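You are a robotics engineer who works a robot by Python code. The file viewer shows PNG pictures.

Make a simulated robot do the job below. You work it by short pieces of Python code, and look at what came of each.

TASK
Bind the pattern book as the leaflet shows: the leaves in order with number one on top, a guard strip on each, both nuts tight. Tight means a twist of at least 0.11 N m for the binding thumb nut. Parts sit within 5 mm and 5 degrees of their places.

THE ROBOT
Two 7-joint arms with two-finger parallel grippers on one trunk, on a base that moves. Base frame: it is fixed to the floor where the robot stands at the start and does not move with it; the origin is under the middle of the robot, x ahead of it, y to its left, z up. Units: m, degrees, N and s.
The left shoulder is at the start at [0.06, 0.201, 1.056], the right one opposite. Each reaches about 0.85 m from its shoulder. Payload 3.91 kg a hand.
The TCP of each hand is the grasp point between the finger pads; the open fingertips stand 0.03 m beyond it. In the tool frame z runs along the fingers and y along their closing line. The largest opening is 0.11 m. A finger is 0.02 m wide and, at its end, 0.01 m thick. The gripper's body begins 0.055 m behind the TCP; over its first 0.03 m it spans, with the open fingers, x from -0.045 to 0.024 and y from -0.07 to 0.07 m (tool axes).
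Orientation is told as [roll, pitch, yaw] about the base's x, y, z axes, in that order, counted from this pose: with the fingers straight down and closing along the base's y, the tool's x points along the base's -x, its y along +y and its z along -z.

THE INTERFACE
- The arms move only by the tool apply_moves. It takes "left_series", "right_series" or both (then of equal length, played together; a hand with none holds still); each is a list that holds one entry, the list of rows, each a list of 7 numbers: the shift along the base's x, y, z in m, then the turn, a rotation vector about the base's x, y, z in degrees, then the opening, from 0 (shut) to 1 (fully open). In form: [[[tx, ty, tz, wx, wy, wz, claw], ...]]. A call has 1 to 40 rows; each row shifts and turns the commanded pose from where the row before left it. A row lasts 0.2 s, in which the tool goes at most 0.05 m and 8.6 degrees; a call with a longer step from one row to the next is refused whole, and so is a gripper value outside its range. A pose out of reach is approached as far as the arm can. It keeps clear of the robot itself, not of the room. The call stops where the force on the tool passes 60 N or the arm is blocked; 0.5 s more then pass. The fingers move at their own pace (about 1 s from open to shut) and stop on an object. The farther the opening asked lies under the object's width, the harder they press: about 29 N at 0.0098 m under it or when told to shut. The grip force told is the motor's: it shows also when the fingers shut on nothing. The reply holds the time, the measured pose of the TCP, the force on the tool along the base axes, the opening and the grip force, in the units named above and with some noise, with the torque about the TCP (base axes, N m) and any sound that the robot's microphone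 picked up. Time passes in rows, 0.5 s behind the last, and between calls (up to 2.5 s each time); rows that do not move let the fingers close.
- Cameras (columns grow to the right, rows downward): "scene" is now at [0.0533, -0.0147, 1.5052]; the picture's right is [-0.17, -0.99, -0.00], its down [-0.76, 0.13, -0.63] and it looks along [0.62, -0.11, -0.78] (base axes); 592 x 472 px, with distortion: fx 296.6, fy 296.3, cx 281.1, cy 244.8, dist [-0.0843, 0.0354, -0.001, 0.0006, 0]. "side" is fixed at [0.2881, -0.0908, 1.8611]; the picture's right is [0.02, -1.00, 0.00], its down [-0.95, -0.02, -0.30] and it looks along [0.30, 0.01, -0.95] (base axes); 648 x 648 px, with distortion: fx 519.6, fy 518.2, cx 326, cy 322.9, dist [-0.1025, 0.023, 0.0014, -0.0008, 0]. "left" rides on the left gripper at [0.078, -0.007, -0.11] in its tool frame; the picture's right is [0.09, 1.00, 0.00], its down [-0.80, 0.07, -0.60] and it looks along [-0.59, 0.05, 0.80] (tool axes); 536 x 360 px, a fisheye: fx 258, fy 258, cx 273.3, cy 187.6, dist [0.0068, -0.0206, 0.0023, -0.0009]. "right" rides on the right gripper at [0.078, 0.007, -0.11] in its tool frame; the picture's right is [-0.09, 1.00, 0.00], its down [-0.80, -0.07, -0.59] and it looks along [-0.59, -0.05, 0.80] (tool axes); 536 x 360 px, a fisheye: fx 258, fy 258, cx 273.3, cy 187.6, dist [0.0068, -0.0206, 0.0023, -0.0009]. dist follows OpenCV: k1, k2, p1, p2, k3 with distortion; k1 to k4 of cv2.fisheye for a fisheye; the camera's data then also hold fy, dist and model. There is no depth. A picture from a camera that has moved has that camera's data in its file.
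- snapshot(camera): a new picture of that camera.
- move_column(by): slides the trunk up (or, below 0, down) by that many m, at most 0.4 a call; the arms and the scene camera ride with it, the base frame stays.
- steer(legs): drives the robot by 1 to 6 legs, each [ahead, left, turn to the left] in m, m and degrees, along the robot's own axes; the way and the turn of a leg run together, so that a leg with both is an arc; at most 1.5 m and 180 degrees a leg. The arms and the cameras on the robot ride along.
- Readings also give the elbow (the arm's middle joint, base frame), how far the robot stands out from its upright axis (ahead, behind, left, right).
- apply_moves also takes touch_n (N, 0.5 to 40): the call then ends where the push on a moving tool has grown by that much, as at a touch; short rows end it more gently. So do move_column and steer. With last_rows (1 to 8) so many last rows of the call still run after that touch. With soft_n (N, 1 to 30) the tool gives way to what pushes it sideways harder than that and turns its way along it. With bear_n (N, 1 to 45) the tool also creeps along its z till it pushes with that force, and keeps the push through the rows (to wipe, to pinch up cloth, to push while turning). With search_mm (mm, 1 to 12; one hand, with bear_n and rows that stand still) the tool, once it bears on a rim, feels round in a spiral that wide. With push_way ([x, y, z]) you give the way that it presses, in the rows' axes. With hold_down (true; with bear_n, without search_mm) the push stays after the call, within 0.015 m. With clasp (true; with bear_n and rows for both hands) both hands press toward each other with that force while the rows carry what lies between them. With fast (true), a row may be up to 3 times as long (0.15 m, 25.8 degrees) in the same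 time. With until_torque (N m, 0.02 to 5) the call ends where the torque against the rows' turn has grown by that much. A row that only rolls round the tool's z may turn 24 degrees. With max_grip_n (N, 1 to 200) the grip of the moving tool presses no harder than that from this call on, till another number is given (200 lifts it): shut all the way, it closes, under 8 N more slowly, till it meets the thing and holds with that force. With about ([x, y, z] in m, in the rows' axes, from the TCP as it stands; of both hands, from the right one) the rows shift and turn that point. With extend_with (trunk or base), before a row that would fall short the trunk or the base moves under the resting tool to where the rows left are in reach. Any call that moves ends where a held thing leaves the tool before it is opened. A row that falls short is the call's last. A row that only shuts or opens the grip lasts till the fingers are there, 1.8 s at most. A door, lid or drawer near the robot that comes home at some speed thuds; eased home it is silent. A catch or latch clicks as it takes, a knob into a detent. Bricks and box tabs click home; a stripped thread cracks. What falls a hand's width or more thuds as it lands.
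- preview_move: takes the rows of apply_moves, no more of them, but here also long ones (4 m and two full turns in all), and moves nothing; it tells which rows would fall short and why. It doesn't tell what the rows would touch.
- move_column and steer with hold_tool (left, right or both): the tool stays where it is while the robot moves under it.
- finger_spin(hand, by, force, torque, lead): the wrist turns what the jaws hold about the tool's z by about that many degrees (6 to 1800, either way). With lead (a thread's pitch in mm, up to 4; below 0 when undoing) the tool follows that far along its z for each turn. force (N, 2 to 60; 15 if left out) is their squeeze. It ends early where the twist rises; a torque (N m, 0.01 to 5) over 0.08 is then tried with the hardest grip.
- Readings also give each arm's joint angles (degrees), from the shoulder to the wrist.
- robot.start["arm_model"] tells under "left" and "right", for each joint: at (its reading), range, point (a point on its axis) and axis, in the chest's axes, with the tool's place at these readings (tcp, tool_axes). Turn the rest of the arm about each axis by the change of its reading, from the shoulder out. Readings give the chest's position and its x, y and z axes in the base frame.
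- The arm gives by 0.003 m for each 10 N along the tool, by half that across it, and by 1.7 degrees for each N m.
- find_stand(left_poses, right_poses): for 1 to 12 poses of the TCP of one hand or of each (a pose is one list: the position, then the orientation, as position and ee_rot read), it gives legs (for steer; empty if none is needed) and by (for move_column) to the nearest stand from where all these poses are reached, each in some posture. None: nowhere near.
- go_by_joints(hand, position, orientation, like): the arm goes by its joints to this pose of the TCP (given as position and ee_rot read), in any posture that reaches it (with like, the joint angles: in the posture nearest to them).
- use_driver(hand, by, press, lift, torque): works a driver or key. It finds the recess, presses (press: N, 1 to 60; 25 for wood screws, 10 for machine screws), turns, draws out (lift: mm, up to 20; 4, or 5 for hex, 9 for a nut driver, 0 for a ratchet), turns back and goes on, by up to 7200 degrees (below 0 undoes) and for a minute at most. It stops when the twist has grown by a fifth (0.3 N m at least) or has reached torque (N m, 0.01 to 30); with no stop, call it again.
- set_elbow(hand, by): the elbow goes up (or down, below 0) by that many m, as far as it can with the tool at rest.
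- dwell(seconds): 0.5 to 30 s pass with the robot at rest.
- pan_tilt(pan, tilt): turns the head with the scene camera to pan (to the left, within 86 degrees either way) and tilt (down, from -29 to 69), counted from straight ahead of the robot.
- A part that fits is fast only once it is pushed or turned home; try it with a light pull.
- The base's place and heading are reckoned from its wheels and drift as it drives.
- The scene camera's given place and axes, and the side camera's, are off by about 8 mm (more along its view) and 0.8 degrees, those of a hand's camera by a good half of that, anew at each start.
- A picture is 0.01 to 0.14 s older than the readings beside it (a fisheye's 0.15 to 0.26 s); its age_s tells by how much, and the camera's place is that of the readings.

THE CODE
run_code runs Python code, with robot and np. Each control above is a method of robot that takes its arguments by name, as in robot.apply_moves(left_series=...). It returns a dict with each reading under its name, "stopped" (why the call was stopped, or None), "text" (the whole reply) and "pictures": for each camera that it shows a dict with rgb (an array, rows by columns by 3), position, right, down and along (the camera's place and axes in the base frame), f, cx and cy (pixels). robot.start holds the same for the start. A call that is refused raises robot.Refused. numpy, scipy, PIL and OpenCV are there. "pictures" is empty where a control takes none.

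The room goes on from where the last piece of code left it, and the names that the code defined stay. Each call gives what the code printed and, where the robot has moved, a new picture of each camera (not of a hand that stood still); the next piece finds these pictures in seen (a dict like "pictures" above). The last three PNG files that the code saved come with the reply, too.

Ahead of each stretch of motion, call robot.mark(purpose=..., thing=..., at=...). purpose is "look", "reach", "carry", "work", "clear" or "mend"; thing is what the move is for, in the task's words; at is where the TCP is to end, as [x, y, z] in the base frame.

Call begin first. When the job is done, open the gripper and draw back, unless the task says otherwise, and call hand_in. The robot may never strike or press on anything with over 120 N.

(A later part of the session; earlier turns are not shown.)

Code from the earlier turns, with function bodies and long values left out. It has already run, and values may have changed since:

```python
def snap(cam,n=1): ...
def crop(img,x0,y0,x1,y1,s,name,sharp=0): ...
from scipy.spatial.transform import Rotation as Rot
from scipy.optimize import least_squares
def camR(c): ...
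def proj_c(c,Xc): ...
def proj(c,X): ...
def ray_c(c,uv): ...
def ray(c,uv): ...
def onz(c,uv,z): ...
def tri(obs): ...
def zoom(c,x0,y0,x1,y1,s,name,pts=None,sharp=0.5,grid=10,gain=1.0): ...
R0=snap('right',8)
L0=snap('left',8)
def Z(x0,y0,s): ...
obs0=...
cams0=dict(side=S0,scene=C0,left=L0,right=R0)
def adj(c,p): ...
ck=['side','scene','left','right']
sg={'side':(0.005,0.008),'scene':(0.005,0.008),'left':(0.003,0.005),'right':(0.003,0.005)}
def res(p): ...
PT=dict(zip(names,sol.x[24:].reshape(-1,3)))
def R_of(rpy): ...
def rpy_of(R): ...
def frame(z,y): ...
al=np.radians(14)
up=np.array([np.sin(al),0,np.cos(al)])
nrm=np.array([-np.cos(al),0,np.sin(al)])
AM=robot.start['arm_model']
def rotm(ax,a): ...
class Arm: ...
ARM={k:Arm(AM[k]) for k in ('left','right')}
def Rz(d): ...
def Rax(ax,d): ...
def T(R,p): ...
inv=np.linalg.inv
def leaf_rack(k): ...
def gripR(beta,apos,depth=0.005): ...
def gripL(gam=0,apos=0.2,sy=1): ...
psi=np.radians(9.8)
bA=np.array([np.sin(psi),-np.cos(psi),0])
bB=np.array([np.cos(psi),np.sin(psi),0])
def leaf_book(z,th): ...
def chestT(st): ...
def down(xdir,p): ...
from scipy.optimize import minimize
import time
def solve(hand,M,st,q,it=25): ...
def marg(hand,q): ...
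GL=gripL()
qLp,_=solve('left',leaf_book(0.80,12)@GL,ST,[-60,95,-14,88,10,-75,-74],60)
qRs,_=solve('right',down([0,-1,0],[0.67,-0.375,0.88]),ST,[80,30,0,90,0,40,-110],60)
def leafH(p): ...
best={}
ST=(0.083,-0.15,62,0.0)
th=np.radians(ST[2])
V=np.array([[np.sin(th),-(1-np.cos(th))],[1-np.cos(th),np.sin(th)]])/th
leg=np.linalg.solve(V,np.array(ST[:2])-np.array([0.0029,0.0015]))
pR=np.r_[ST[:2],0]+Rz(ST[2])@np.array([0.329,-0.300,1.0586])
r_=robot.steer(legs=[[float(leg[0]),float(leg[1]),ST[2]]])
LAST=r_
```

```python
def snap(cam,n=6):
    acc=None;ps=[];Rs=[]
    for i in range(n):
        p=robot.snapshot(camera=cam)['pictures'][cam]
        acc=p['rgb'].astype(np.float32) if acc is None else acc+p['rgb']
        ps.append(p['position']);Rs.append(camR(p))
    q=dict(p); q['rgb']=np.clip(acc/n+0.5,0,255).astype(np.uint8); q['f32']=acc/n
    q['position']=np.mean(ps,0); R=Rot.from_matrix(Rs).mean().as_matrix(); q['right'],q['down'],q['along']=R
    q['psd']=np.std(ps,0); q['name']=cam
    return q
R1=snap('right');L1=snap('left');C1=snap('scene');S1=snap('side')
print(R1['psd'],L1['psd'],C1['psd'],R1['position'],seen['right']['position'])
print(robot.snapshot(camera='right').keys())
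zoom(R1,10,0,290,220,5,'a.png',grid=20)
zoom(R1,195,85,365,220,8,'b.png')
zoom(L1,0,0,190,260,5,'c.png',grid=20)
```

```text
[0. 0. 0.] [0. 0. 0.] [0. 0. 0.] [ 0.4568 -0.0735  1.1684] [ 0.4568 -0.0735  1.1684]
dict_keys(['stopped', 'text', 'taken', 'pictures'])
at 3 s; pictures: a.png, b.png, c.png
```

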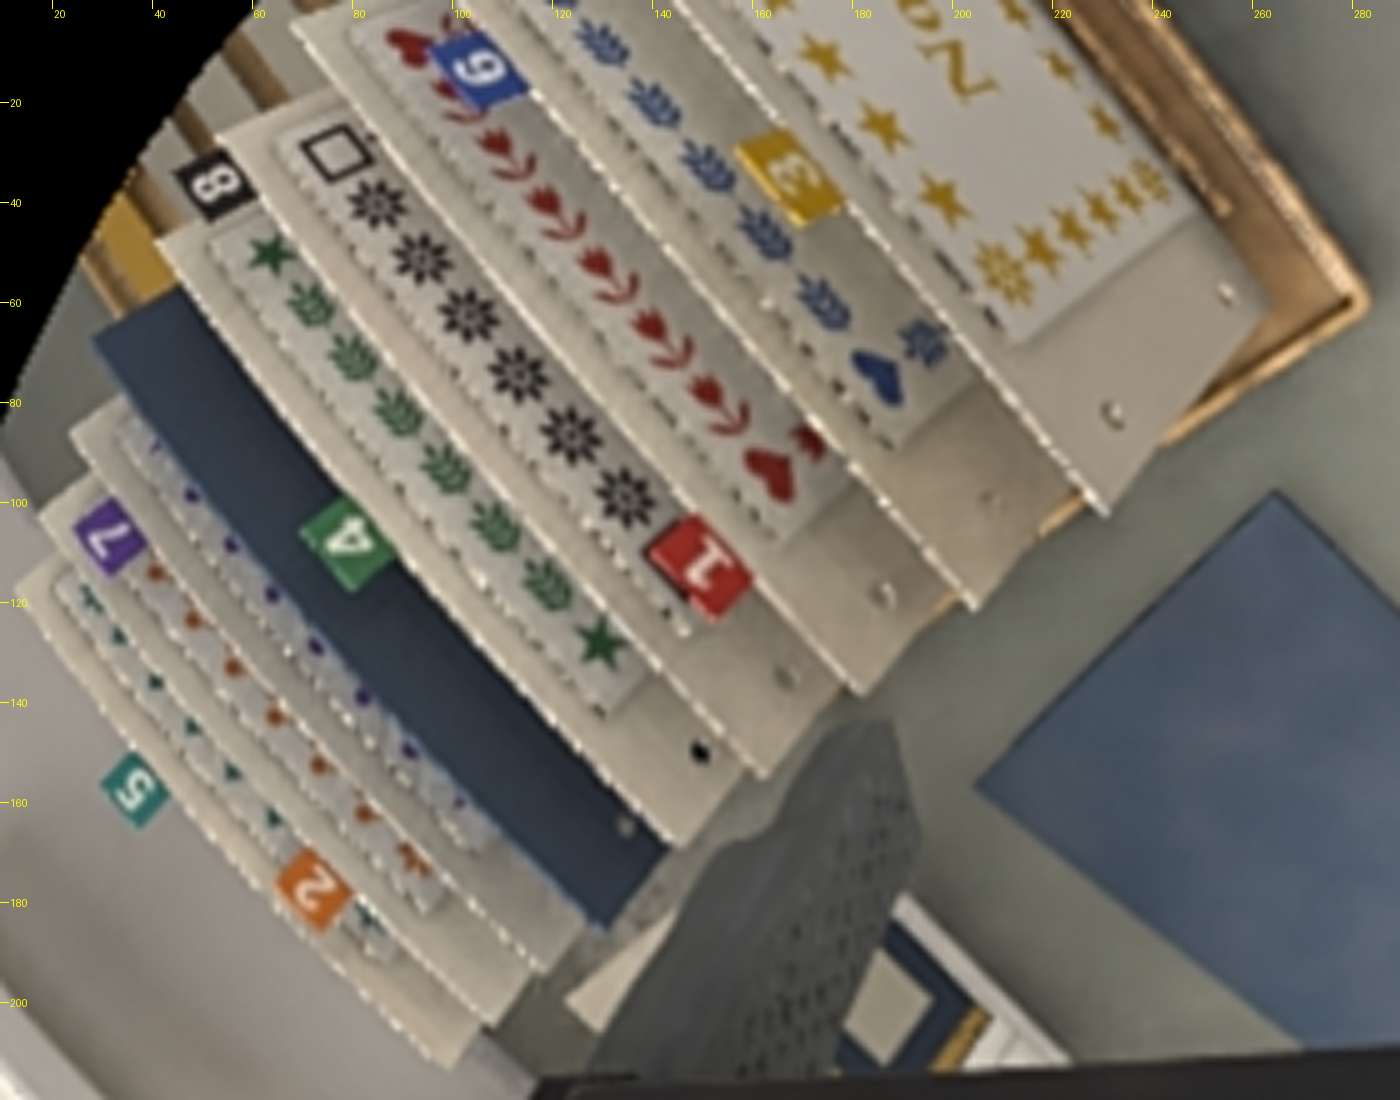

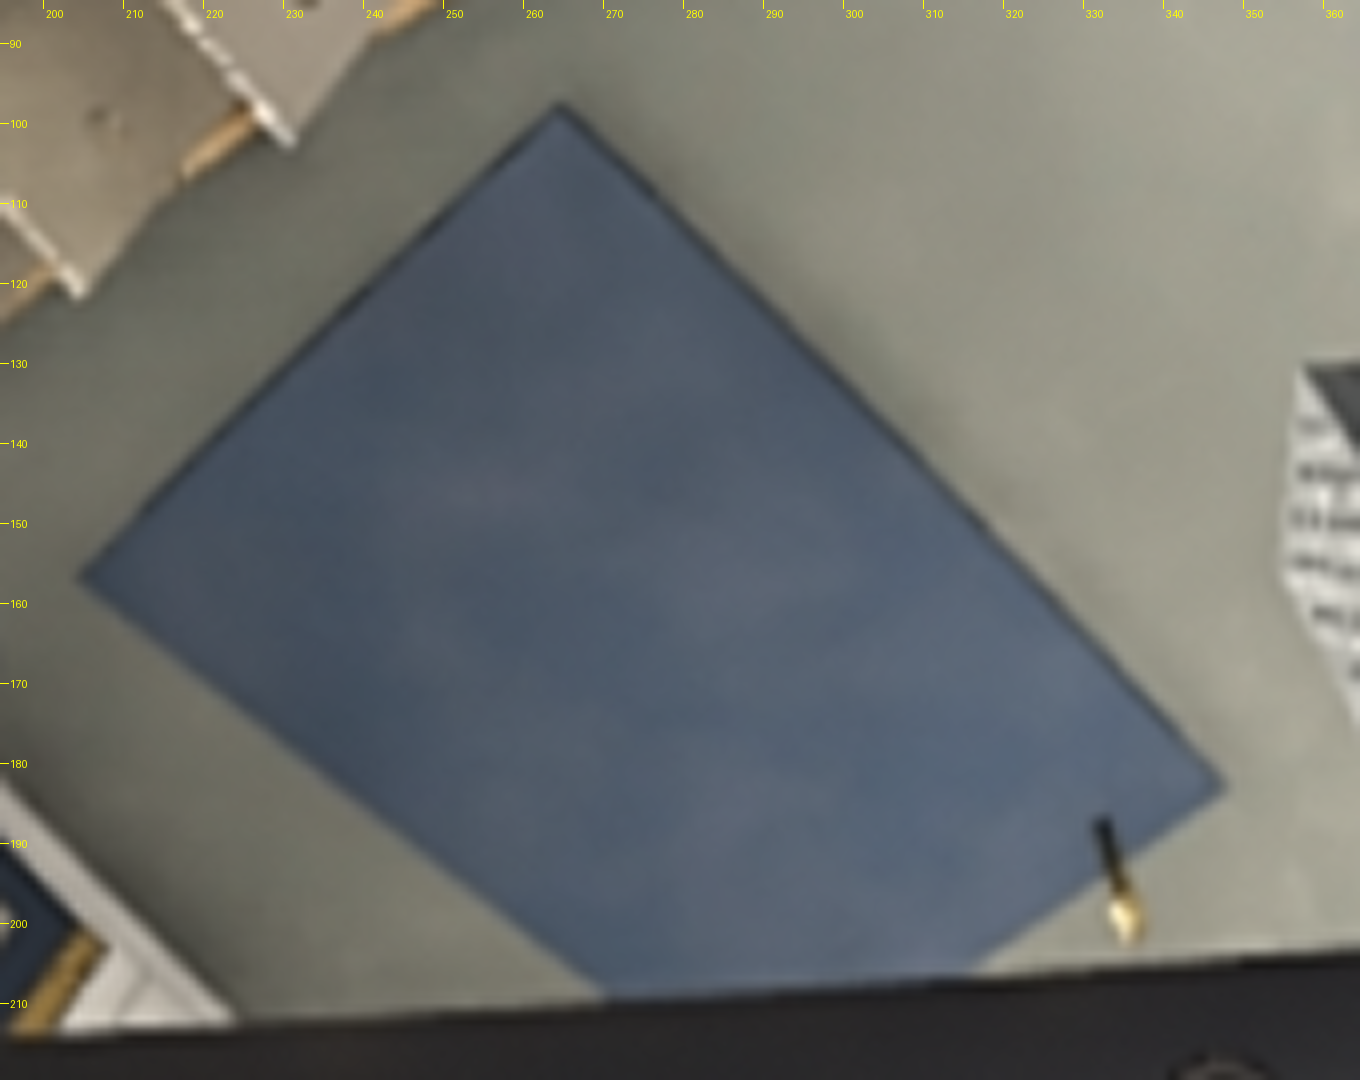

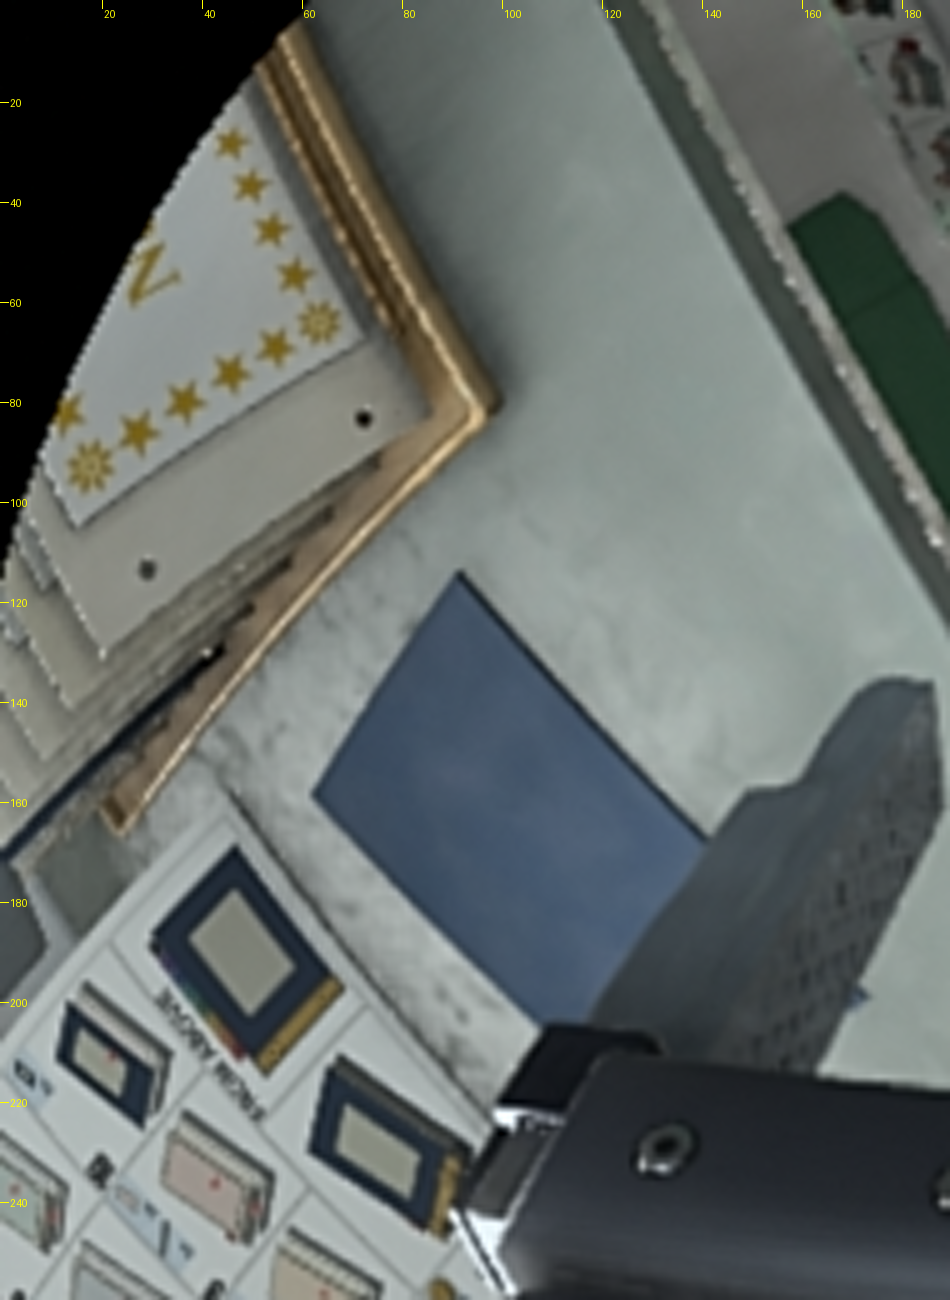

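```python
a=Z(10,0,5); b=Z(195,85,8); l=Z(0,0,5)
sb=Z(285,195,7); sc=Z(150,288,9)
VIEWS=[]
for k in ck: VIEWS.append(dict(cam=cams0[k],kind=k,stand=0,obs={n:o[k] for n,o in obs0.items() if k in o}))
VIEWS[0]['obs'].update({'bkFR':sc(1061,71),'L6TL':sb(90,928),'L1TL':sb(95,801),'L8TL':sb(98,675),'L4TL':sb(102,555),'L7TL':sb(110,318),'L2TL':sb(114,207),
  'L8TR':sb(948,688),'L1TR':sb(955,815),'L4TR':sb(943,570),'L7TR':sb(929,332),'L2TR':sb(927,220),'L4holeT':sb(151,613),'L8holeT':sb(149,735),'L1holeT':sb(147,857),'covholeT':sb(154,498)})
VIEWS.append(dict(cam=R1,kind='right',stand=1,obs={'tab3':a(790,178),'tab6':a(477,70),'tab1':a(699,566),'tab8':a(214,185),'tab4':a(347,543),'tab7':a(111,536),'tab2':a(314,889),'tab5':a(135,790),
 'L3TL':a(1106,517),'L6TL':a(976,611),'L1TL':a(862,696),'L8TL':a(764,779),'L4TL':a(681,848),'covTL':a(603,931),'L7TL':a(543,975),'L2TL':a(492,1026),'L5TL':a(447,1067),
 'L1TR':a(291,24),'L8TR':a(217,137),'L4TR':a(156,244),'covTR':a(92,339),'L7TR':a(69,433),'L2TR':a(37,514),'L5TR':a(14,590),
 'L3holeT':a(1114,414),'L3holeB':a(1226,294),'L1holeT':a(884,596),'L8holeT':a(789,676),'L4holeT':a(700,753),'covholeT':a(626,826),'L3flTL':a(1004,274),'L3flBL':a(1153,185),'trayNL':a(1362,302),
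 'bkNR':b(560,103),'bkFR':b(76,577),'bkNL':b(1227,785),'pNb':b(1102,824),'pNt':b(1131,941)}))
VIEWS.append(dict(cam=L1,kind='left',stand=1,obs={'L3holeT':l(147,570),'L3holeB':l(363,418),'L3flTL':l(90,466),'L3flBL':l(319,323),'L3TL':l(103,658),'L3BL':l(433,409),'trayNL':l(479,414),'bkNR':l(460,571),'bkFR':l(313,793)}))
CAL={k:np.zeros(6) for k in ck}; ODO=np.zeros(3)
def odo(c,o):
    q=dict(c); R=Rz(np.degrees(o[2])); p0=np.array([0.08,-0.15,0]); q['position']=R@(c['position']-p0)+p0+np.array([o[0],o[1],0])
    for k in ('right','down','along'): q[k]=R@c[k]
    return q
def fixcam(c,kind,stand=1,cal=None,o=None,nz=None):
    q=adj(c,(CAL[kind] if cal is None else cal))
    if nz is not None: q=adj(q,nz)
    if stand==0 or kind=='side': q=odo(q,ODO if o is None else o)
    return q
from scipy.sparse import lil_matrix
def BA(verbose=True,sigpx=0.35):
    global ODO
    cnt={}
    for v in VIEWS:
        for n in v['obs']: cnt[n]=cnt.get(n,0)+1
    nm=[n for n in cnt if cnt[n]>=2]; ix={n:i for i,n in enumerate(nm)}
    X0=np.array([PT[n] if n in PT else tri([(fixcam(v['cam'],v['kind'],v['stand']),np.array(v['obs'][n])) for v in VIEWS if n in v['obs']])[0] for n in nm])
    nv=len(VIEWS); o0=27+6*nv
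    VI=[([ix[n] for n in v['obs'] if n in ix],np.array([v['obs'][n] for n in v['obs'] if n in ix])) for v in VIEWS]
    def res(p):
        X=p[o0:].reshape(-1,3); out=[]
        for j,v in enumerate(VIEWS):
            i=ck.index(v['kind']); c=fixcam(v['cam'],v['kind'],v['stand'],p[6*i:6*i+6],p[24:27],p[27+6*j:33+6*j])
            out.append(((proj(c,X[VI[j][0]])-VI[j][1])/sigpx).ravel())
        for i,k in enumerate(ck): out.append(np.r_[p[6*i:6*i+3]/sg[k][0],p[6*i+3:6*i+6]/sg[k][1]])
        out.append(p[24:27]/[0.005,0.005,0.01])
        out.append((p[27:o0].reshape(-1,6)/[4e-4,4e-4,4e-4,1.2e-3,1.2e-3,1.2e-3]).ravel())
        return np.concatenate(out)
    p0=np.r_[np.concatenate([CAL[k] for k in ck]),ODO,np.zeros(6*nv),X0.ravel()]
    s=least_squares(res,p0,loss='soft_l1',x_scale=1e-3,max_nfev=25)
    for i,k in enumerate(ck): CAL[k]=s.x[6*i:6*i+6]
    ODO=s.x[24:27]
    for n in nm: PT[n]=s.x[o0:].reshape(-1,3)[ix[n]]
    cov=np.linalg.inv(s.jac.T@s.jac); sd=np.sqrt(np.diag(cov))
    for i,k in enumerate(ck): print(k,(CAL[k][:3]*1000).round(1),np.degrees(CAL[k][3:]).round(2),'sd',(sd[6*i:6*i+3]*1000).round(1),np.degrees(sd[6*i+3:6*i+6]).round(2))
    print('odo',ODO[:2]*1000,np.degrees(ODO[2]))
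    for j,v in enumerate(VIEWS):
        v['fit']=fixcam(v['cam'],v['kind'],v['stand'],nz=s.x[27+6*j:33+6*j])
        e=proj(v['fit'],[PT[n] for n in v['obs'] if n in ix])-VI[j][1]; ns=[n for n in v['obs'] if n in ix]
        print(j,v['kind'],'rms',np.sqrt((e**2).mean()).round(2),'nz',(s.x[27+6*j:30+6*j]*1000).round(1),np.degrees(s.x[30+6*j:33+6*j]).round(2),[(n,x.round(1).tolist()) for n,x in zip(ns,e) if np.abs(x).max()>0.9])
    if verbose:
        for n in nm: print(n,PT[n],(sd[o0:].reshape(-1,3)[ix[n]]*1000).round(1))
BA()
```

```text
side [-1.  -4.5  2.2] [ 0.29 -0.35 -0.26] sd [3.  4.5 4.6] [0.23 0.17 0.21]
scene [-1.   5.7 -2.1] [-0.21 -0.17  0.52] sd [2.7 3.7 3. ] [0.23 0.2  0.19]
left [ 0.8 -1.5  1.2] [0.1  0.26 0.09] sd [2.3 2.4 2.4] [0.19 0.27 0.19]
right [-3.7  1.2 -1.1] [ 0.27 -0.14 -0.01] sd [3.1 2.3 2.4] [0.16 0.18 0.18]
odo [-0.3782  0.3091] 0.5488264628273243
0 side rms 0.17 nz [-0. -0.  0.] [ 0.01 -0.01 -0.01] []
1 scene rms 0.16 nz [-0.  0. -0.] [-0.   -0.    0.01] []
2 left rms 0.29 nz [ 0.1 -0.1  0.1] [-0.04 -0.01 -0.02] [('trayNL', [-0.2, 1.1])]
3 right rms 0.17 nz [-0.1  0.1 -0. ] [0.02 0.01 0.01] []
4 right rms 0.2 nz [ 0.1 -0.1  0. ] [-0.01 -0.01 -0.01] [('L3flBL', [-0.4, -1.1])]
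5 left rms 0.26 nz [-0.1  0.1 -0. ] [0.04 0.03 0.02] []
s0L [ 0.5147 -0.3206  0.7644] [3.6 3.6 5.1]
s0R [ 0.5162 -0.4242  0.7626] [3.7 4.3 5.3]
s1L [ 0.5542 -0.321   0.7637] [3.8 3.7 5.1]
s1R [ 0.5557 -0.4234  0.7628] [4.  4.3 5.4]
s2L [ 0.6329 -0.3205  0.762 ] [4.5 3.9 6.1]
s2R [ 0.6341 -0.4229  0.7616] [4.5 4.5 5.6]
s3R [ 0.6745 -0.423   0.7613] [4.8 4.5 5.5]
s4R [ 0.7144 -0.4228  0.7609] [5.2 4.7 6.4]
s5R [ 0.7544 -0.4227  0.7597] [5.6 4.8 6.5]
s6R [ 0.7924 -0.4224  0.7588] [5.9 4.8 6.7]
barR [ 0.8334 -0.4224  0.7603] [6.3 4.9 6.8]
fF [ 0.7718 -0.481   0.7539] [5.6 5.2 6. ]
fN [ 0.6706 -0.4826  0.7537] [4.8 5.  5.8]
nutA [ 0.5971 -0.3611  0.7651] [4.1 4.  5.2]
nutB [ 0.5731 -0.4944  0.7647] [4.3 4.9 5.7]
trayNR [ 0.4861 -0.5176  0.7587] [3.9 5.2 5.9]
trayFR [ 0.8691 -0.5181  0.7531] [6.8 5.8 7.1]
trayNL [ 0.4814 -0.0171  0.7602] [3.2 2.5 5. ]
L3holeB [ 0.5119 -0.0448  0.7815] [3.3 2.5 4.7]
L3holeT [ 0.5356 -0.0444  0.8808] [3.4 2.5 4. ]
L3TL [ 0.5433 -0.0304  0.908 ] [3.4 2.5 3.8]
L3TR [ 0.5465 -0.2697  0.905 ] [3.7 3.3 4.6]
L3BR [ 0.5078 -0.2691  0.7539] [3.6 3.4 5.5]
L3BL [ 0.5048 -0.0327  0.7556] [3.5 2.6 5.3]
L3flBL [ 0.5093 -0.0861  0.7807] [3.4 2.6 4.8]
L3flBR [ 0.5116 -0.2435  0.7782] [3.5 3.2 4.9]
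L3flTL [ 0.5349 -0.0859  0.8822] [3.4 2.5 4. ]
L3flTR [ 0.5368 -0.243   0.882 ] [3.6 3.2 4.8]
tab3 [ 0.5477 -0.1295  0.9145] [3.5 2.7 4.5]
tab6 [ 0.5845 -0.2035  0.9155] [3.8 3.  4.1]
tab1 [ 0.6211 -0.0798  0.9154] [4.1 2.6 4.6]
tab8 [ 0.6591 -0.2525  0.9151] [4.3 3.4 4.1]
tab4 [ 0.6933 -0.1526  0.9183] [4.6 3.  4.2]
tab7 [ 0.7707 -0.227   0.9138] [5.1 3.4 4.2]
tab2 [ 0.8063 -0.1024  0.9147] [5.3 3.  4.2]
tab5 [ 0.8439 -0.1767  0.915 ] [5.6 3.3 4.2]
covTL [ 0.7281 -0.0287  0.9123] [4.8 2.8 4.2]
covTR [ 0.7311 -0.2713  0.9107] [4.8 3.6 4.2]
L5TL [ 0.84   -0.0288  0.9054] [5.7 3.1 4.6]
L5TR [ 0.8443 -0.2682  0.9035] [5.7 3.8 4.4]
bkNL [0.4994 0.2618 0.7489] [3.5 3.5 5.2]
bkNR [0.5416 0.0221 0.7486] [3.6 2.6 5.1]
bkFL [0.6593 0.2904 0.7509] [4.6 4.  5.6]
pNb [0.5318 0.252  0.7517] [3.7 3.4 5.2]
pFb [0.6311 0.2697 0.7519] [4.4 3.8 5.4]
pNt [0.5333 0.2529 0.7943] [3.6 3.4 4.9]
pFt [0.6337 0.2717 0.7901] [4.4 3.8 5.2]
bkFR [0.7028 0.0504 0.7481] [4.7 2.9 5.6]
L6TL [ 0.58   -0.0306  0.9088] [4.1 2.6 6. ]
L1TL [ 0.6176 -0.0306  0.9064] [4.2 2.6 5.1]
L8TL [ 0.655  -0.03    0.9064] [4.4 2.7 4.6]
L4TL [ 0.6924 -0.0298  0.9044] [4.6 2.8 4.5]
L7TL [ 0.7658 -0.0296  0.9073] [5.1 2.9 4.3]
L2TL [ 0.802  -0.0291  0.9073] [5.3 3.  4.3]
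L8TR [ 0.6579 -0.269   0.9042] [4.3 3.5 4.3]
L1TR [ 0.621  -0.2697  0.9032] [4.1 3.5 4.4]
L4TR [ 0.6938 -0.2681  0.9059] [4.7 3.6 4.4]
L7TR [ 0.7683 -0.2673  0.9058] [5.1 3.6 4.3]
L2TR [ 0.8052 -0.2678  0.9058] [5.4 3.7 4.4]
L4holeT [ 0.6849 -0.0428  0.8794] [4.6 2.7 4.9]
L8holeT [ 0.6479 -0.0427  0.8769] [4.4 2.7 5.3]
L1holeT [ 0.6101 -0.0432  0.8791] [4.4 2.7 6.3]
covholeT [ 0.7189 -0.0424  0.8847] [4.8 2.8 4.6]
at 3 s; pictures: none, as the robot has not moved
```

```python
def toolM(r,hand): return T(R_of(r[hand+'_ee_rot']),r[hand+'_position'])
# nominal camera mounts from the readings
MOUNT={}
for hand,cam0,cam1 in (('right',R0,R1),('left',L0,L1)):
    m0=inv(toolM(robot.start,hand))@T(camR(cam0).T,cam0['position']); m1=inv(toolM(LAST,hand))@T(camR(cam1).T,cam1['position'])
    print(hand,m0,m1,sep='\n')
print(LAST['right_position'],LAST['right_ee_rot'])
def camInTool(hand):
    c=dict(R1 if hand=='right' else L1); M=inv(toolM(LAST,hand))@T(camR(c).T,c['position'])
    c['position']=M[:3,3]; c['right'],c['down'],c['along']=M[:3,:3].T; return c
ims=[]
for hand,cc in (('right',R1),('left',L1)):
    c=camInTool(hand)
    pts=[[x,s*y,z] for s in (1,-1) for x in (0.01,-0.01) for y,z in ((0.055,0.03),(0.065,0.03),(0.055,0),(0.065,0.0),(0.055,-0.03))]
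    uv=proj(c,pts)
    zoom(cc,90,115,460,250,4,'a.png' if hand=='right' else 'b.png',pts=uv,gain=1.4)
```

```text
right
[[-0.0864 -0.801  -0.5924  0.0779]
 [ 0.9963 -0.0699 -0.0508  0.0077]
 [-0.0008 -0.5945  0.8041 -0.109 ]
 [ 0.      0.      0.      1.    ]]
[[-0.089  -0.8015 -0.5914  0.0774]
 [ 0.996  -0.0706 -0.0541  0.0063]
 [ 0.0016 -0.5938  0.8046 -0.1086]
 [ 0.      0.      0.      1.    ]]
left
[[ 0.0888 -0.8    -0.5933  0.0775]
 [ 0.996   0.0698  0.055  -0.0059]
 [-0.0026 -0.5959  0.8031 -0.1096]
 [ 0.      0.      0.      1.    ]]
[[ 0.0869 -0.8011 -0.5922  0.0777]
 [ 0.9962  0.0702  0.0512 -0.006 ]
 [ 0.0005 -0.5944  0.8042 -0.1096]
 [ 0.      0.      0.      1.    ]]
[0.4995, -0.0086, 1.0598] [0.1, 0.0, 61.2]
at 3 s; pictures: a.png, b.png
```

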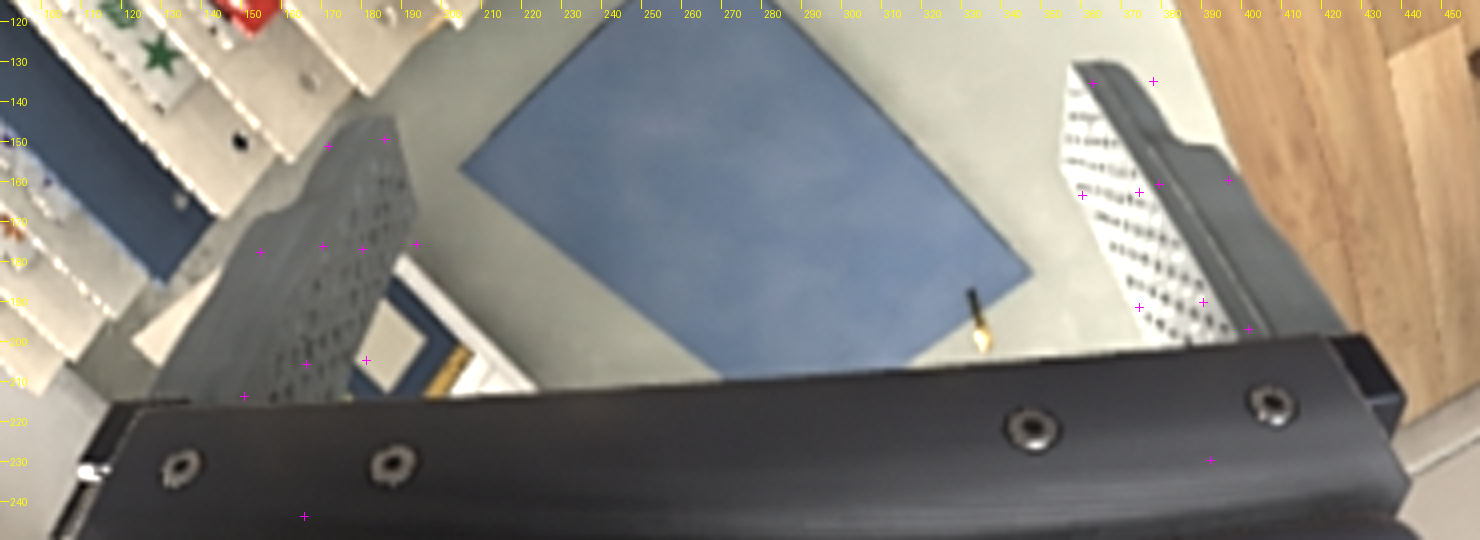

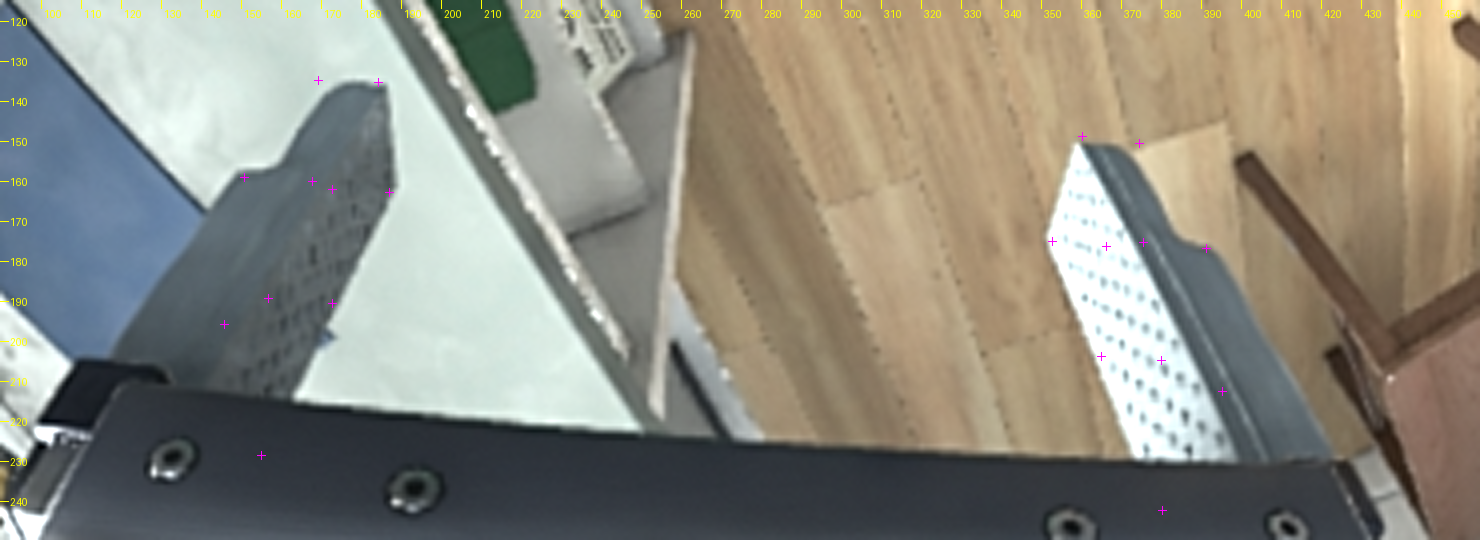

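```python
# finger corners as extra calibration data (tool frame, nominal mount)
def nominal_mount(hand):
    ms=[inv(toolM(r,hand))@T(camR(c).T,c['position']) for r,c in (((robot.start,R0),(LAST,R1)) if hand=='right' else ((robot.start,L0),(LAST,L1)))]
    return ms
_m=nominal_mount('right'); _l=nominal_mount('left'); F=np.diag([1,-1,1.]); Fx=np.diag([-1,1,1.])
Rm=Rot.from_matrix([m[:3,:3] for m in _m]+[F@m[:3,:3]@Fx for m in _l]).mean().as_matrix()
MOUNT={'right':T(Rm,[0.0778,0.0068,-0.1096]),'left':T(F@Rm@Fx,[0.0778,-0.0068,-0.1096])}
print(MOUNT)
CMD={h:toolM(LAST,h) for h in ('left','right')}; OPEN={'left':1.0,'right':1.0}
def Tr(x,y,z): return T(np.eye(3),[x,y,z])
def interp(A,B,s):
    w=Rot.from_matrix(B[:3,:3]@A[:3,:3].T).as_rotvec()
    return T(Rot.from_rotvec(w*s).as_matrix()@A[:3,:3],A[:3,3]+(B[:3,3]-A[:3,3])*s)
def dist(A,B): return max(np.linalg.norm(A[:3,3]-B[:3,3]),np.degrees(Rot.from_matrix(B[:3,:3]@A[:3,:3].T).magnitude())*0.046/8.0,1e-9)
def W(M,op=None,v=0.044,r=0.04): return dict(M=M,op=op,v=v,r=r)
def plan(hand,wps,acc=0.014,start=None,op0=None):
    """poses and openings row by row along a path with rounded corners"""
    P=[CMD[hand] if start is None else start]+[w['M'] for w in wps]; ops=[OPEN[hand] if op0 is None else op0]
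    for w in wps: ops.append(ops[-1] if w['op'] is None else w['op'])
    L=[dist(P[i],P[i+1]) for i in range(len(wps))]; n=len(wps)
    rr=[0]+[min(wps[i]['r'],L[i]*(0.5 if i>0 else 0.9),L[i+1]*(0.5 if i+1<n-1 else 0.9)) for i in range(n-1)]+[0]
    S=[];vm=[];oo=[]
    for i in range(n):
        s0=rr[i]/L[i];s1=1-rr[i+1]/L[i]
        for s in np.linspace(s0,s1,max(2,int(L[i]*(s1-s0)/0.002)+2)):
            S.append(interp(P[i],P[i+1],s));vm.append(wps[i]['v']);oo.append(ops[i]+(ops[i+1]-ops[i])*(s-s0)/max(s1-s0,1e-9))
        if i<n-1 and rr[i+1]>0:
            A=S[-1];B=interp(P[i+1],P[i+2],rr[i+1]/L[i+1])
            for s in np.linspace(0,1,22)[1:-1]:
                S.append(interp(interp(A,P[i+1],s),interp(P[i+1],B,s),s));vm.append(min(wps[i]['v']+(wps[i+1]['v']-wps[i]['v'])*s,max(0.012,np.sqrt(2*acc*rr[i+1]))));oo.append(ops[i+1])
    ds=np.array([dist(S[i],S[i+1]) for i in range(len(S)-1)]); v=np.array(vm); v[0]=v[-1]=0
    for i in range(len(ds)): v[i+1]=min(v[i+1],np.sqrt(v[i]**2+2*acc*ds[i]))
    for i in range(len(ds)-1,-1,-1): v[i]=min(v[i],np.sqrt(v[i+1]**2+2*acc*ds[i]))
    t=np.r_[0,np.cumsum(2*ds/np.maximum(v[1:]+v[:-1],1e-3))]; N=max(1,int(np.ceil(t[-1]))); out=[]
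    for k in range(1,N+1):
        tk=t[-1]*k/N; i=min(np.searchsorted(t,tk,side='right')-1,len(ds)-1); s=min(1,(tk-t[i])/max(t[i+1]-t[i],1e-12))
        out.append((interp(S[i],S[i+1],s),oo[i]+(oo[i+1]-oo[i])*s))
    out[-1]=(P[-1],ops[-1]); return out
def hold(hand,n,op=None,at=None): return [((CMD[hand] if at is None else at),OPEN[hand] if op is None else op)]*n
def torows(hand,seq):
    prev=CMD[hand];rows=[]
    for M,op in seq:
        rows.append([float(x) for x in np.r_[M[:3,3]-prev[:3,3],Rot.from_matrix(M[:3,:3]@prev[:3,:3].T).as_rotvec(degrees=True),np.clip(op,0,1)]]); prev=M
    return rows
def pad(left,right):
    if left and right:
        n=max(len(left),len(right)); left=left+[left[-1]]*(n-len(left)); right=right+[right[-1]]*(n-len(right))
    return left,right
def preview(left=None,right=None):
    left,right=pad(left,right); kw={}
    for h,s in (('left',left),('right',right)):
        if s:
            st=int(np.ceil(len(s)/40)); s2=s[::-1][::st][::-1]; kw[h+'_series']=[torows(h,s2)]
    r=robot.preview_move(**kw); print(r['text']); return r
LOG=[]
def report(r):
    for h in ('left','right'):
        M=toolM(r,h); e=(M[:3,3]-CMD[h][:3,3])*1000; w=Rot.from_matrix(M[:3,:3]@CMD[h][:3,:3].T).as_rotvec(degrees=True)
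        print(h,r[h+'_position'],'err mm',e.round(1),'deg',w.round(2),'F',r[h+'_contact_force'],'T',r[h+'_wrist_torque'],'open',r[h+'_opening'],r[h+'_grasp_force'],'q',np.round(r[h+'_joint angles']).astype(int).tolist())
    known=('time_s','left_','right_','trunk travel','robot x','stands out','chest ','head pan')
    print('t',r['time_s'],'chest',r['chest position'],'stopped:',r['stopped'],[l for l in r['text'].split('\n') if not l.startswith(known) or 'mean' in l])
def go(left=None,right=None,quiet=False,**kw):
    global LAST
    left,right=pad(left,right); n=len(left or right)
    for i in range(0,n,40):
        a={h+'_series':[torows(h,s[i:i+40])] for h,s in (('left',left),('right',right)) if s}
        r=robot.apply_moves(**a,**kw); LAST=r
        for h,s in (('left',left),('right',right)):
            if s:
                CMD[h],OPEN[h]=s[i:i+40][-1]
                if r['stopped']: CMD[h]=toolM(r,h)
        LOG.append((r['time_s'],{h:CMD[h].copy() for h in CMD},{k:v for k,v in r.items() if k!='pictures'}))
        if r['stopped']: break
    if not quiet or r['stopped']: report(r)
    return r
# clearance model
def boxpts(x,y,z,n=(3,5,3)): return np.array([[a,b,c] for a in np.linspace(*x,n[0]) for b in np.linspace(*y,n[1]) for c in np.linspace(*z,n[2])])
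BODY=np.r_[boxpts((-0.045,0.024),(-0.07,0.07),(-0.115,-0.055)),boxpts((0.065,0.105),(-0.025,0.025),(-0.14,-0.1),(2,2,2)),boxpts((-0.045,0.045),(-0.045,0.045),(-0.25,-0.12),(3,3,4))]
LEAFP=boxpts((-0.013,0.227),(-0.08,0.08),(0,0),(9,6,1))
def tf(M,P): return np.atleast_2d(P)@M[:3,:3].T+M[:3,3]
def sdbox(P,lo,hi):
    d=np.maximum(lo-P,P-hi); return np.linalg.norm(np.maximum(d,0),axis=1)+np.minimum(d.max(1),0)
def env(P):
    Q=P.copy(); Q[:,0]-=(P[:,2]-0.755)*np.tan(al)
    rack=sdbox(Q,np.array([0.503,-0.273,0.74]),np.array([0.808,-0.029,0.925]))
    table=sdbox(P,np.array([0.37,-0.8,0.7]),np.array([1.0,1.5,0.749]))
    Q=P.copy(); Q[:,0]-=(P[:,2]-0.748)*0.6
    lf=sdbox(Q,np.array([0.758,0.005,0.74]),np.array([0.96,0.44,1.01]))
    return np.array([rack.min(),table.min(),lf.min()])
def check(hand,seq,G=None,q=None):
    q=np.array(LAST[hand+'_joint angles']) if q is None else q; Ct=T(np.array(LAST['chest axes']).T,LAST['chest position']); out=[]
    for M,op in seq:
        Mc=inv(Ct)@M; q,e=ARM[hand].ik(Mc[:3,3],Mc[:3,:3],q,it=14)
        out.append(np.r_[env(tf(M,BODY)),env(tf(M@inv(G),LEAFP)) if G is not None else [9,9,9],e,marg(hand,q).min()])
    out=np.array(out); print(hand,len(seq),'rows; body clearance rack/table/leaflet',out[:,:3].min(0).round(3),'leaf',out[:,3:6].min(0).round(3),'ik err',out[:,6].max().round(4),'margin',out[:,7].min().round(),'q end',q.round())
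    return q,out
ST=(0.079,-0.155,61.2,0.0)
ry=0.6
def leaf_rack(k): return T(Rz(ry)@np.c_[[0,-1,0],up,nrm],[0.5238+0.037*k,-0.0445+0.0004*k,0.8312])
GR=gripR(60,0.2); GL=gripL()
qLp,_=solve('left',leaf_book(0.80,12)@GL,ST,[-60,95,-14,88,10,-75,-74],60)
qRs,_=solve('right',down([0,-1,0],[0.67,-0.375,0.88]),ST,[80,30,0,90,0,40,-110],60)
qRl,_=solve('right',Tr(0,0,0.17)@leaf_rack(3)@GR,ST,[50,20,0,90,0,70,-90],60)
def cost(x,ret=False):
    p=x*np.array([.1,.1,.1,20,20,20]); H=leafH(p)
    qr,er=solve('right',H@GR,ST,qRl); ql,el=solve('left',H@GL,ST,qLp)
    c=300*(er+el)+np.linalg.norm(qr-qRl)/100+np.linalg.norm(qr-qRs)/100+2*np.linalg.norm(ql-qLp)/100
    c+=3*(np.linalg.norm((H@GR)[:3,3]-[0.66,-0.2,1.05])+np.linalg.norm((H@GL)[:3,3]-[0.55,0.05,0.84]))
    for hand,q in (('right',qr),('left',ql)): c+=np.sum(np.maximum(0,24-marg(hand,q))**2)/100
    cl=np.array([env(tf(H@GR,BODY)),env(tf(H@GL,BODY)),env(tf(H,LEAFP))]); c+=50*np.maximum(0,0.05-cl).sum()+20*max(0,0.06-(H@GL)[1,3])
    if ret: return p,qr,ql,(H@GR)[:3,3],(H@GL)[:3,3],(H@GR)[:3,2],(H@GL)[:3,2],H[:3,2],cl
    return c
x0=np.array([7,1.7,9.7,-2.2,1,0.8]); s=minimize(cost,x0,method='Nelder-Mead',options=dict(maxfev=700,initial_simplex=x0+np.r_[np.zeros((1,6)),np.eye(6)*0.5]))
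print(s.fun)
for o in cost(s.x,True): print('   ',o.round(3))
HP=s.x*np.array([.1,.1,.1,20,20,20])
```

```text
{'right': array([[-0.0878, -0.8009, -0.5923,  0.0778],
       [ 0.9961, -0.0701, -0.0528,  0.0068],
       [ 0.0007, -0.5947,  0.804 , -0.1096],
       [ 0.    ,  0.    ,  0.    ,  1.    ]]), 'left': array([[ 0.0878, -0.8009, -0.5923,  0.0778],
       [ 0.9961,  0.0701,  0.0528, -0.0068],
       [-0.0007, -0.5947,  0.804 , -0.1096],
       [ 0.    ,  0.    ,  0.    ,  1.    ]])}
4.277307054338192
    [  0.728   0.182   0.955 -42.661  21.912  10.718]
    [ 50.685  25.741  -7.543  88.535  52.294  84.996 -44.867]
    [-38.471  86.763  -7.258  73.008 -54.743 -86.164 -57.13 ]
    [ 0.669 -0.011  1.017]
    [0.555 0.06  0.964]
    [-0.379  0.83  -0.409]
    [ 0.779 -0.503  0.373]
    [-0.207  0.355  0.912]
    [[0.05  0.226 0.165]
 [0.067 0.073 0.294]
 [0.075 0.174 0.101]]
at 3 s; pictures: none, as the robot has not moved
```

```python
HP=np.array([0.728,0.185,0.96,-42,21,11]); H=leafH(HP)
G8=leaf_rack(3)@GR; print(G8)
pre=G8@Tr(0,0,-0.075)
sR=plan('right',[W(pre,0.22)])
waitL=H@GL
midL=interp(CMD['left'],waitL,0.55); midL[:3,3]=[0.40,0.12,1.0]
sL=plan('left',[W(midL,0.5)])
check('right',sR); q,_=check('left',sL)
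sL2=plan('left',[W(waitL,0.4)],start=midL); check('left',sL2,q=q)
preview(left=sL,right=sR)
preview(left=sL+sL2)
print(midL)
```

```text
[[-0.1119 -0.9702 -0.2147  0.6548]
 [-0.8672 -0.0102  0.4978 -0.2406]
 [-0.4851  0.2419 -0.8403  0.9032]
 [ 0.      0.      0.      1.    ]]
right 11 rows; body clearance rack/table/leaflet [0.076 0.235 0.304] leaf [9. 9. 9.] ik err 0.0 margin 22.0 q end [  55.   22.  -38.   86.   33.   85. -127.]
left 16 rows; body clearance rack/table/leaflet [0.214 0.196 0.529] leaf [9. 9. 9.] ik err 0.0 margin 2.0 q end [ -20.   54.   32.  127. -162.   66.  109.]
left 14 rows; body clearance rack/table/leaflet [0.069 0.083 0.298] leaf [9. 9. 9.] ik err 0.1149 margin 1.0 q end [ -74.  115.  -72.   74. -163.  101.  169.]
every row is in reach
left hand would fall short: row 18, 19, 20, 21, 22, 23, 24, 25, 26, 27, 28, 29 (row 18: joint 5 at its end (1 is at the shoulder); short by 0.006 m and 3.0 degrees; another posture of the arm reaches the last pose; with extend_with the robot looks for a place from which the rows are in reach)
[[-0.3604 -0.2367  0.9023  0.4   ]
 [ 0.3156  0.8793  0.3567  0.12  ]
 [-0.8778  0.4133 -0.2422  1.    ]
 [ 0.      0.      0.      1.    ]]
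at 3 s; pictures: scene, side
```

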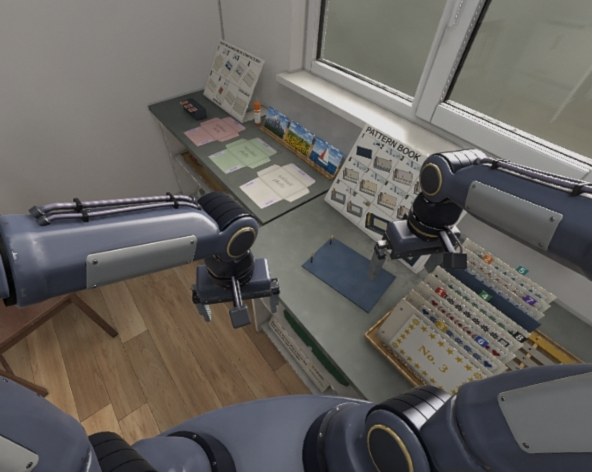

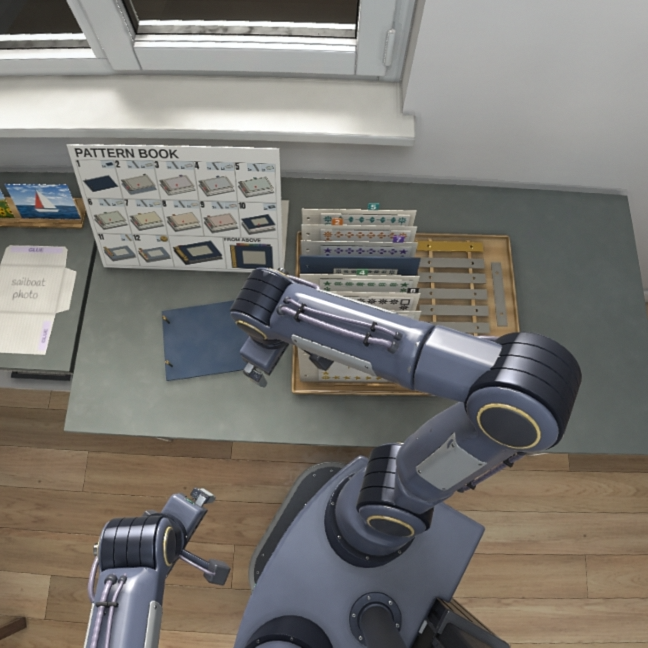

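```python
def mark(p,t,M): robot.mark(purpose=p,thing=t,at=[round(float(x),4) for x in (M[:3,3] if np.ndim(M)==2 else M)])
mark('reach','leaf number 8',pre)
go(right=sR,left=hold('left',len(sR),0.4))
ql,e=solve('left',waitL,ST,[-38,86,-7,73,-55,-86,-57],60); print(ql,e)
mark('reach','leaf number 8',waitL)
r_=robot.go_by_joints(hand='left',position=waitL[:3,3].tolist(),orientation=rpy_of(waitL[:3,:3]).tolist(),like=[float(x) for x in ql]); LAST=r_; CMD['left']=waitL; report(r_)
R2=snap('right');L2=snap('left');S2=snap('side');C2=snap('scene')
```

```text
left [0.2095, 0.1228, 1.0329] err mm [-1.6 -1.5  0.5] deg [-0.08  0.27  0.1 ] F [-0.4, 0.3, 0.2] T [0.0, -0.01, 0.01] open 0.0442 0.1 q [-36, 19, 8, 114, -19, 64, 55]
right [0.6706, -0.2797, 0.9674] err mm [-0.3 -1.8  1.2] deg [-0.11  0.14  0.12] F [0.2, 0.3, -0.9] T [0.02, -0.02, 0.0] open 0.0237 0.0 q [42, 29, -60, 86, 42, 91, -134]
t 7.0 chest [0.079, -0.1551, 1.0558] stopped: None ["left joints allow a turn about the tool's z of: [270.0, -160.0]", "right joints allow a turn about the tool's z of: [320.0, -40.0]"]
[-25.3916  85.9357  12.827   74.123  -71.2587 -71.8893 -63.5667] 2.766185332449821e-16
Traceback (most recent call last):
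  File "code17", line 7, in <module>
    r_=robot.go_by_joints(hand='left',position=waitL[:3,3].tolist(),orientation=rpy_of(waitL[:3,:3]).tolist(),like=[float(x) for x in ql]); LAST=r_; CMD['left']=waitL; report(r_)
Refused: it found no way there; nothing moved
at 7 s; pictures: scene, right, left, side
```

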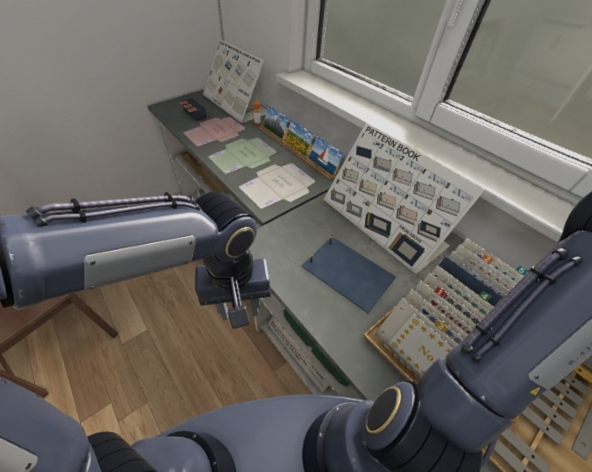

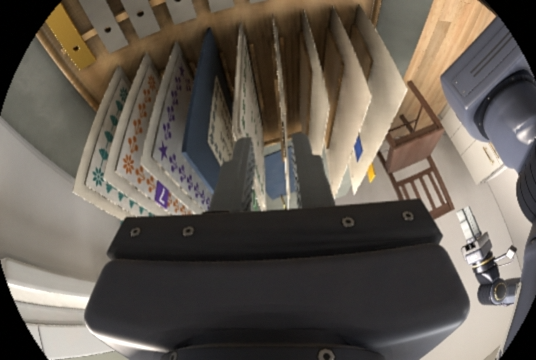

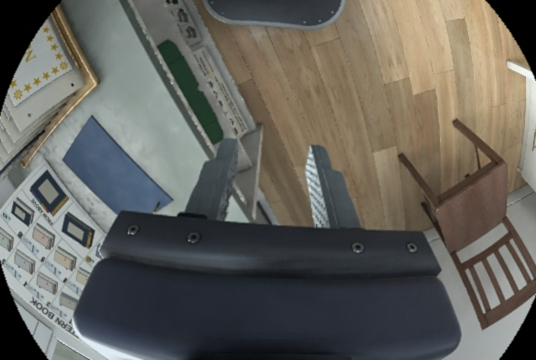

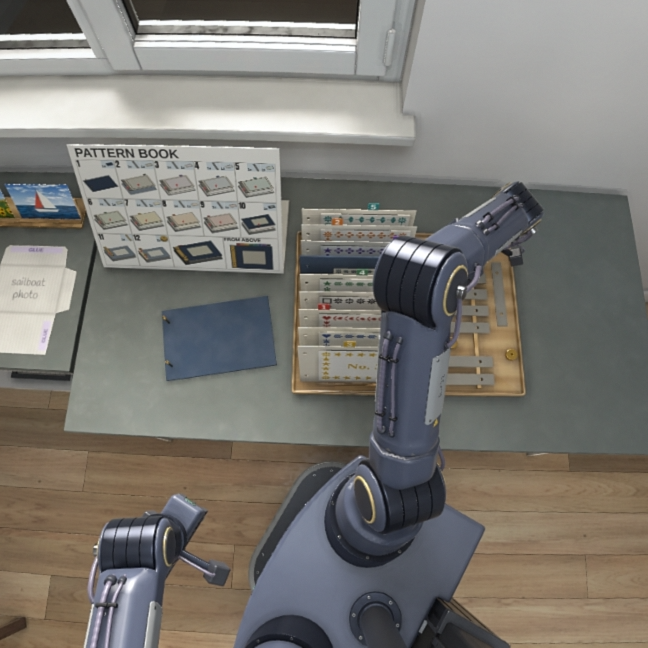

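```python
R2=snap('right');L2=snap('left');S2=snap('side');C2=snap('scene')
zoom(R2,200,0,420,225,6,'a.png',gain=1.3)
zoom(R2,30,0,250,225,6,'b.png',gain=1.3)
zoom(L2,55,105,190,225,9,'c.png')
Ct=T(np.array(LAST['chest axes']).T,LAST['chest position']); q0=np.array(LAST['left_joint angles'])
for s in np.linspace(0,1,11):
    q=q0+(ql-q0)*s; t,R,P,A=ARM['left'].fk(q); M=Ct@T(R,t); print(round(s,1),q.round(),M[:3,3],M[:3,2],env(tf(M,BODY)))
print(R2['position'],(CMD['right']@MOUNT['right'])[:3,3],L2['position'],(CMD['left']@MOUNT['left'])[:3,3])
```

```text
0.0 [-36.  19.   8. 114. -19.  64.  55.] [0.2077 0.1223 1.0337] [-0.003  -0.0033 -1.    ] [0.3723 0.3485 0.6759]
0.1 [-35.  26.   9. 110. -24.  50.  44.] [0.276  0.1452 1.0183] [ 0.1854  0.0569 -0.981 ] [0.3279 0.3333 0.6197]
0.2 [-34.  32.   9. 106. -29.  36.  32.] [0.3424 0.1612 1.0066] [ 0.3722  0.0874 -0.924 ] [0.289  0.307  0.5711]
0.3 [-33.  39.  10. 102. -34.  23.  20.] [0.4047 0.1692 0.998 ] [ 0.5479  0.0837 -0.8324] [0.2538 0.2791 0.5293]
0.4 [-32.  46.  10.  98. -40.   9.   8.] [0.4603 0.1689 0.9921] [ 0.7024  0.0455 -0.7103] [0.2193 0.245  0.4928]
0.5 [-31.  52.  11.  94. -45.  -4.  -4.] [0.507  0.1606 0.988 ] [ 0.8264 -0.0235 -0.5627] [0.1863 0.2063 0.4564]
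0.6 [-30.  59.  11.  90. -50. -18. -16.] [0.5427 0.1457 0.9851] [ 0.9114 -0.116  -0.3949] [0.1551 0.1801 0.4137]
0.7 [-29.  66.  11.  86. -55. -31. -28.] [0.566  0.126  0.9825] [ 0.9516 -0.2219 -0.2126] [0.1244 0.1615 0.3761]
0.8 [-28.  73.  12.  82. -61. -45. -40.] [0.5759 0.1037 0.9796] [ 0.9441 -0.3292 -0.0221] [0.0982 0.1502 0.3402]
0.9 [-26.  79.  12.  78. -66. -58. -52.] [0.5724 0.0812 0.9754] [ 0.889  -0.4252  0.1702] [0.0805 0.1253 0.3132]
1.0 [-25.  86.  13.  74. -71. -72. -64.] [0.5562 0.0608 0.9691] [ 0.7902 -0.498   0.3573] [0.0681 0.0815 0.2975]
[ 0.6803 -0.4003  1.024 ] [ 0.6791 -0.4     1.0222] [0.1794 0.0532 1.1435] [0.1797 0.053  1.1421]
at 7 s; pictures: a.png, b.png, c.png
```

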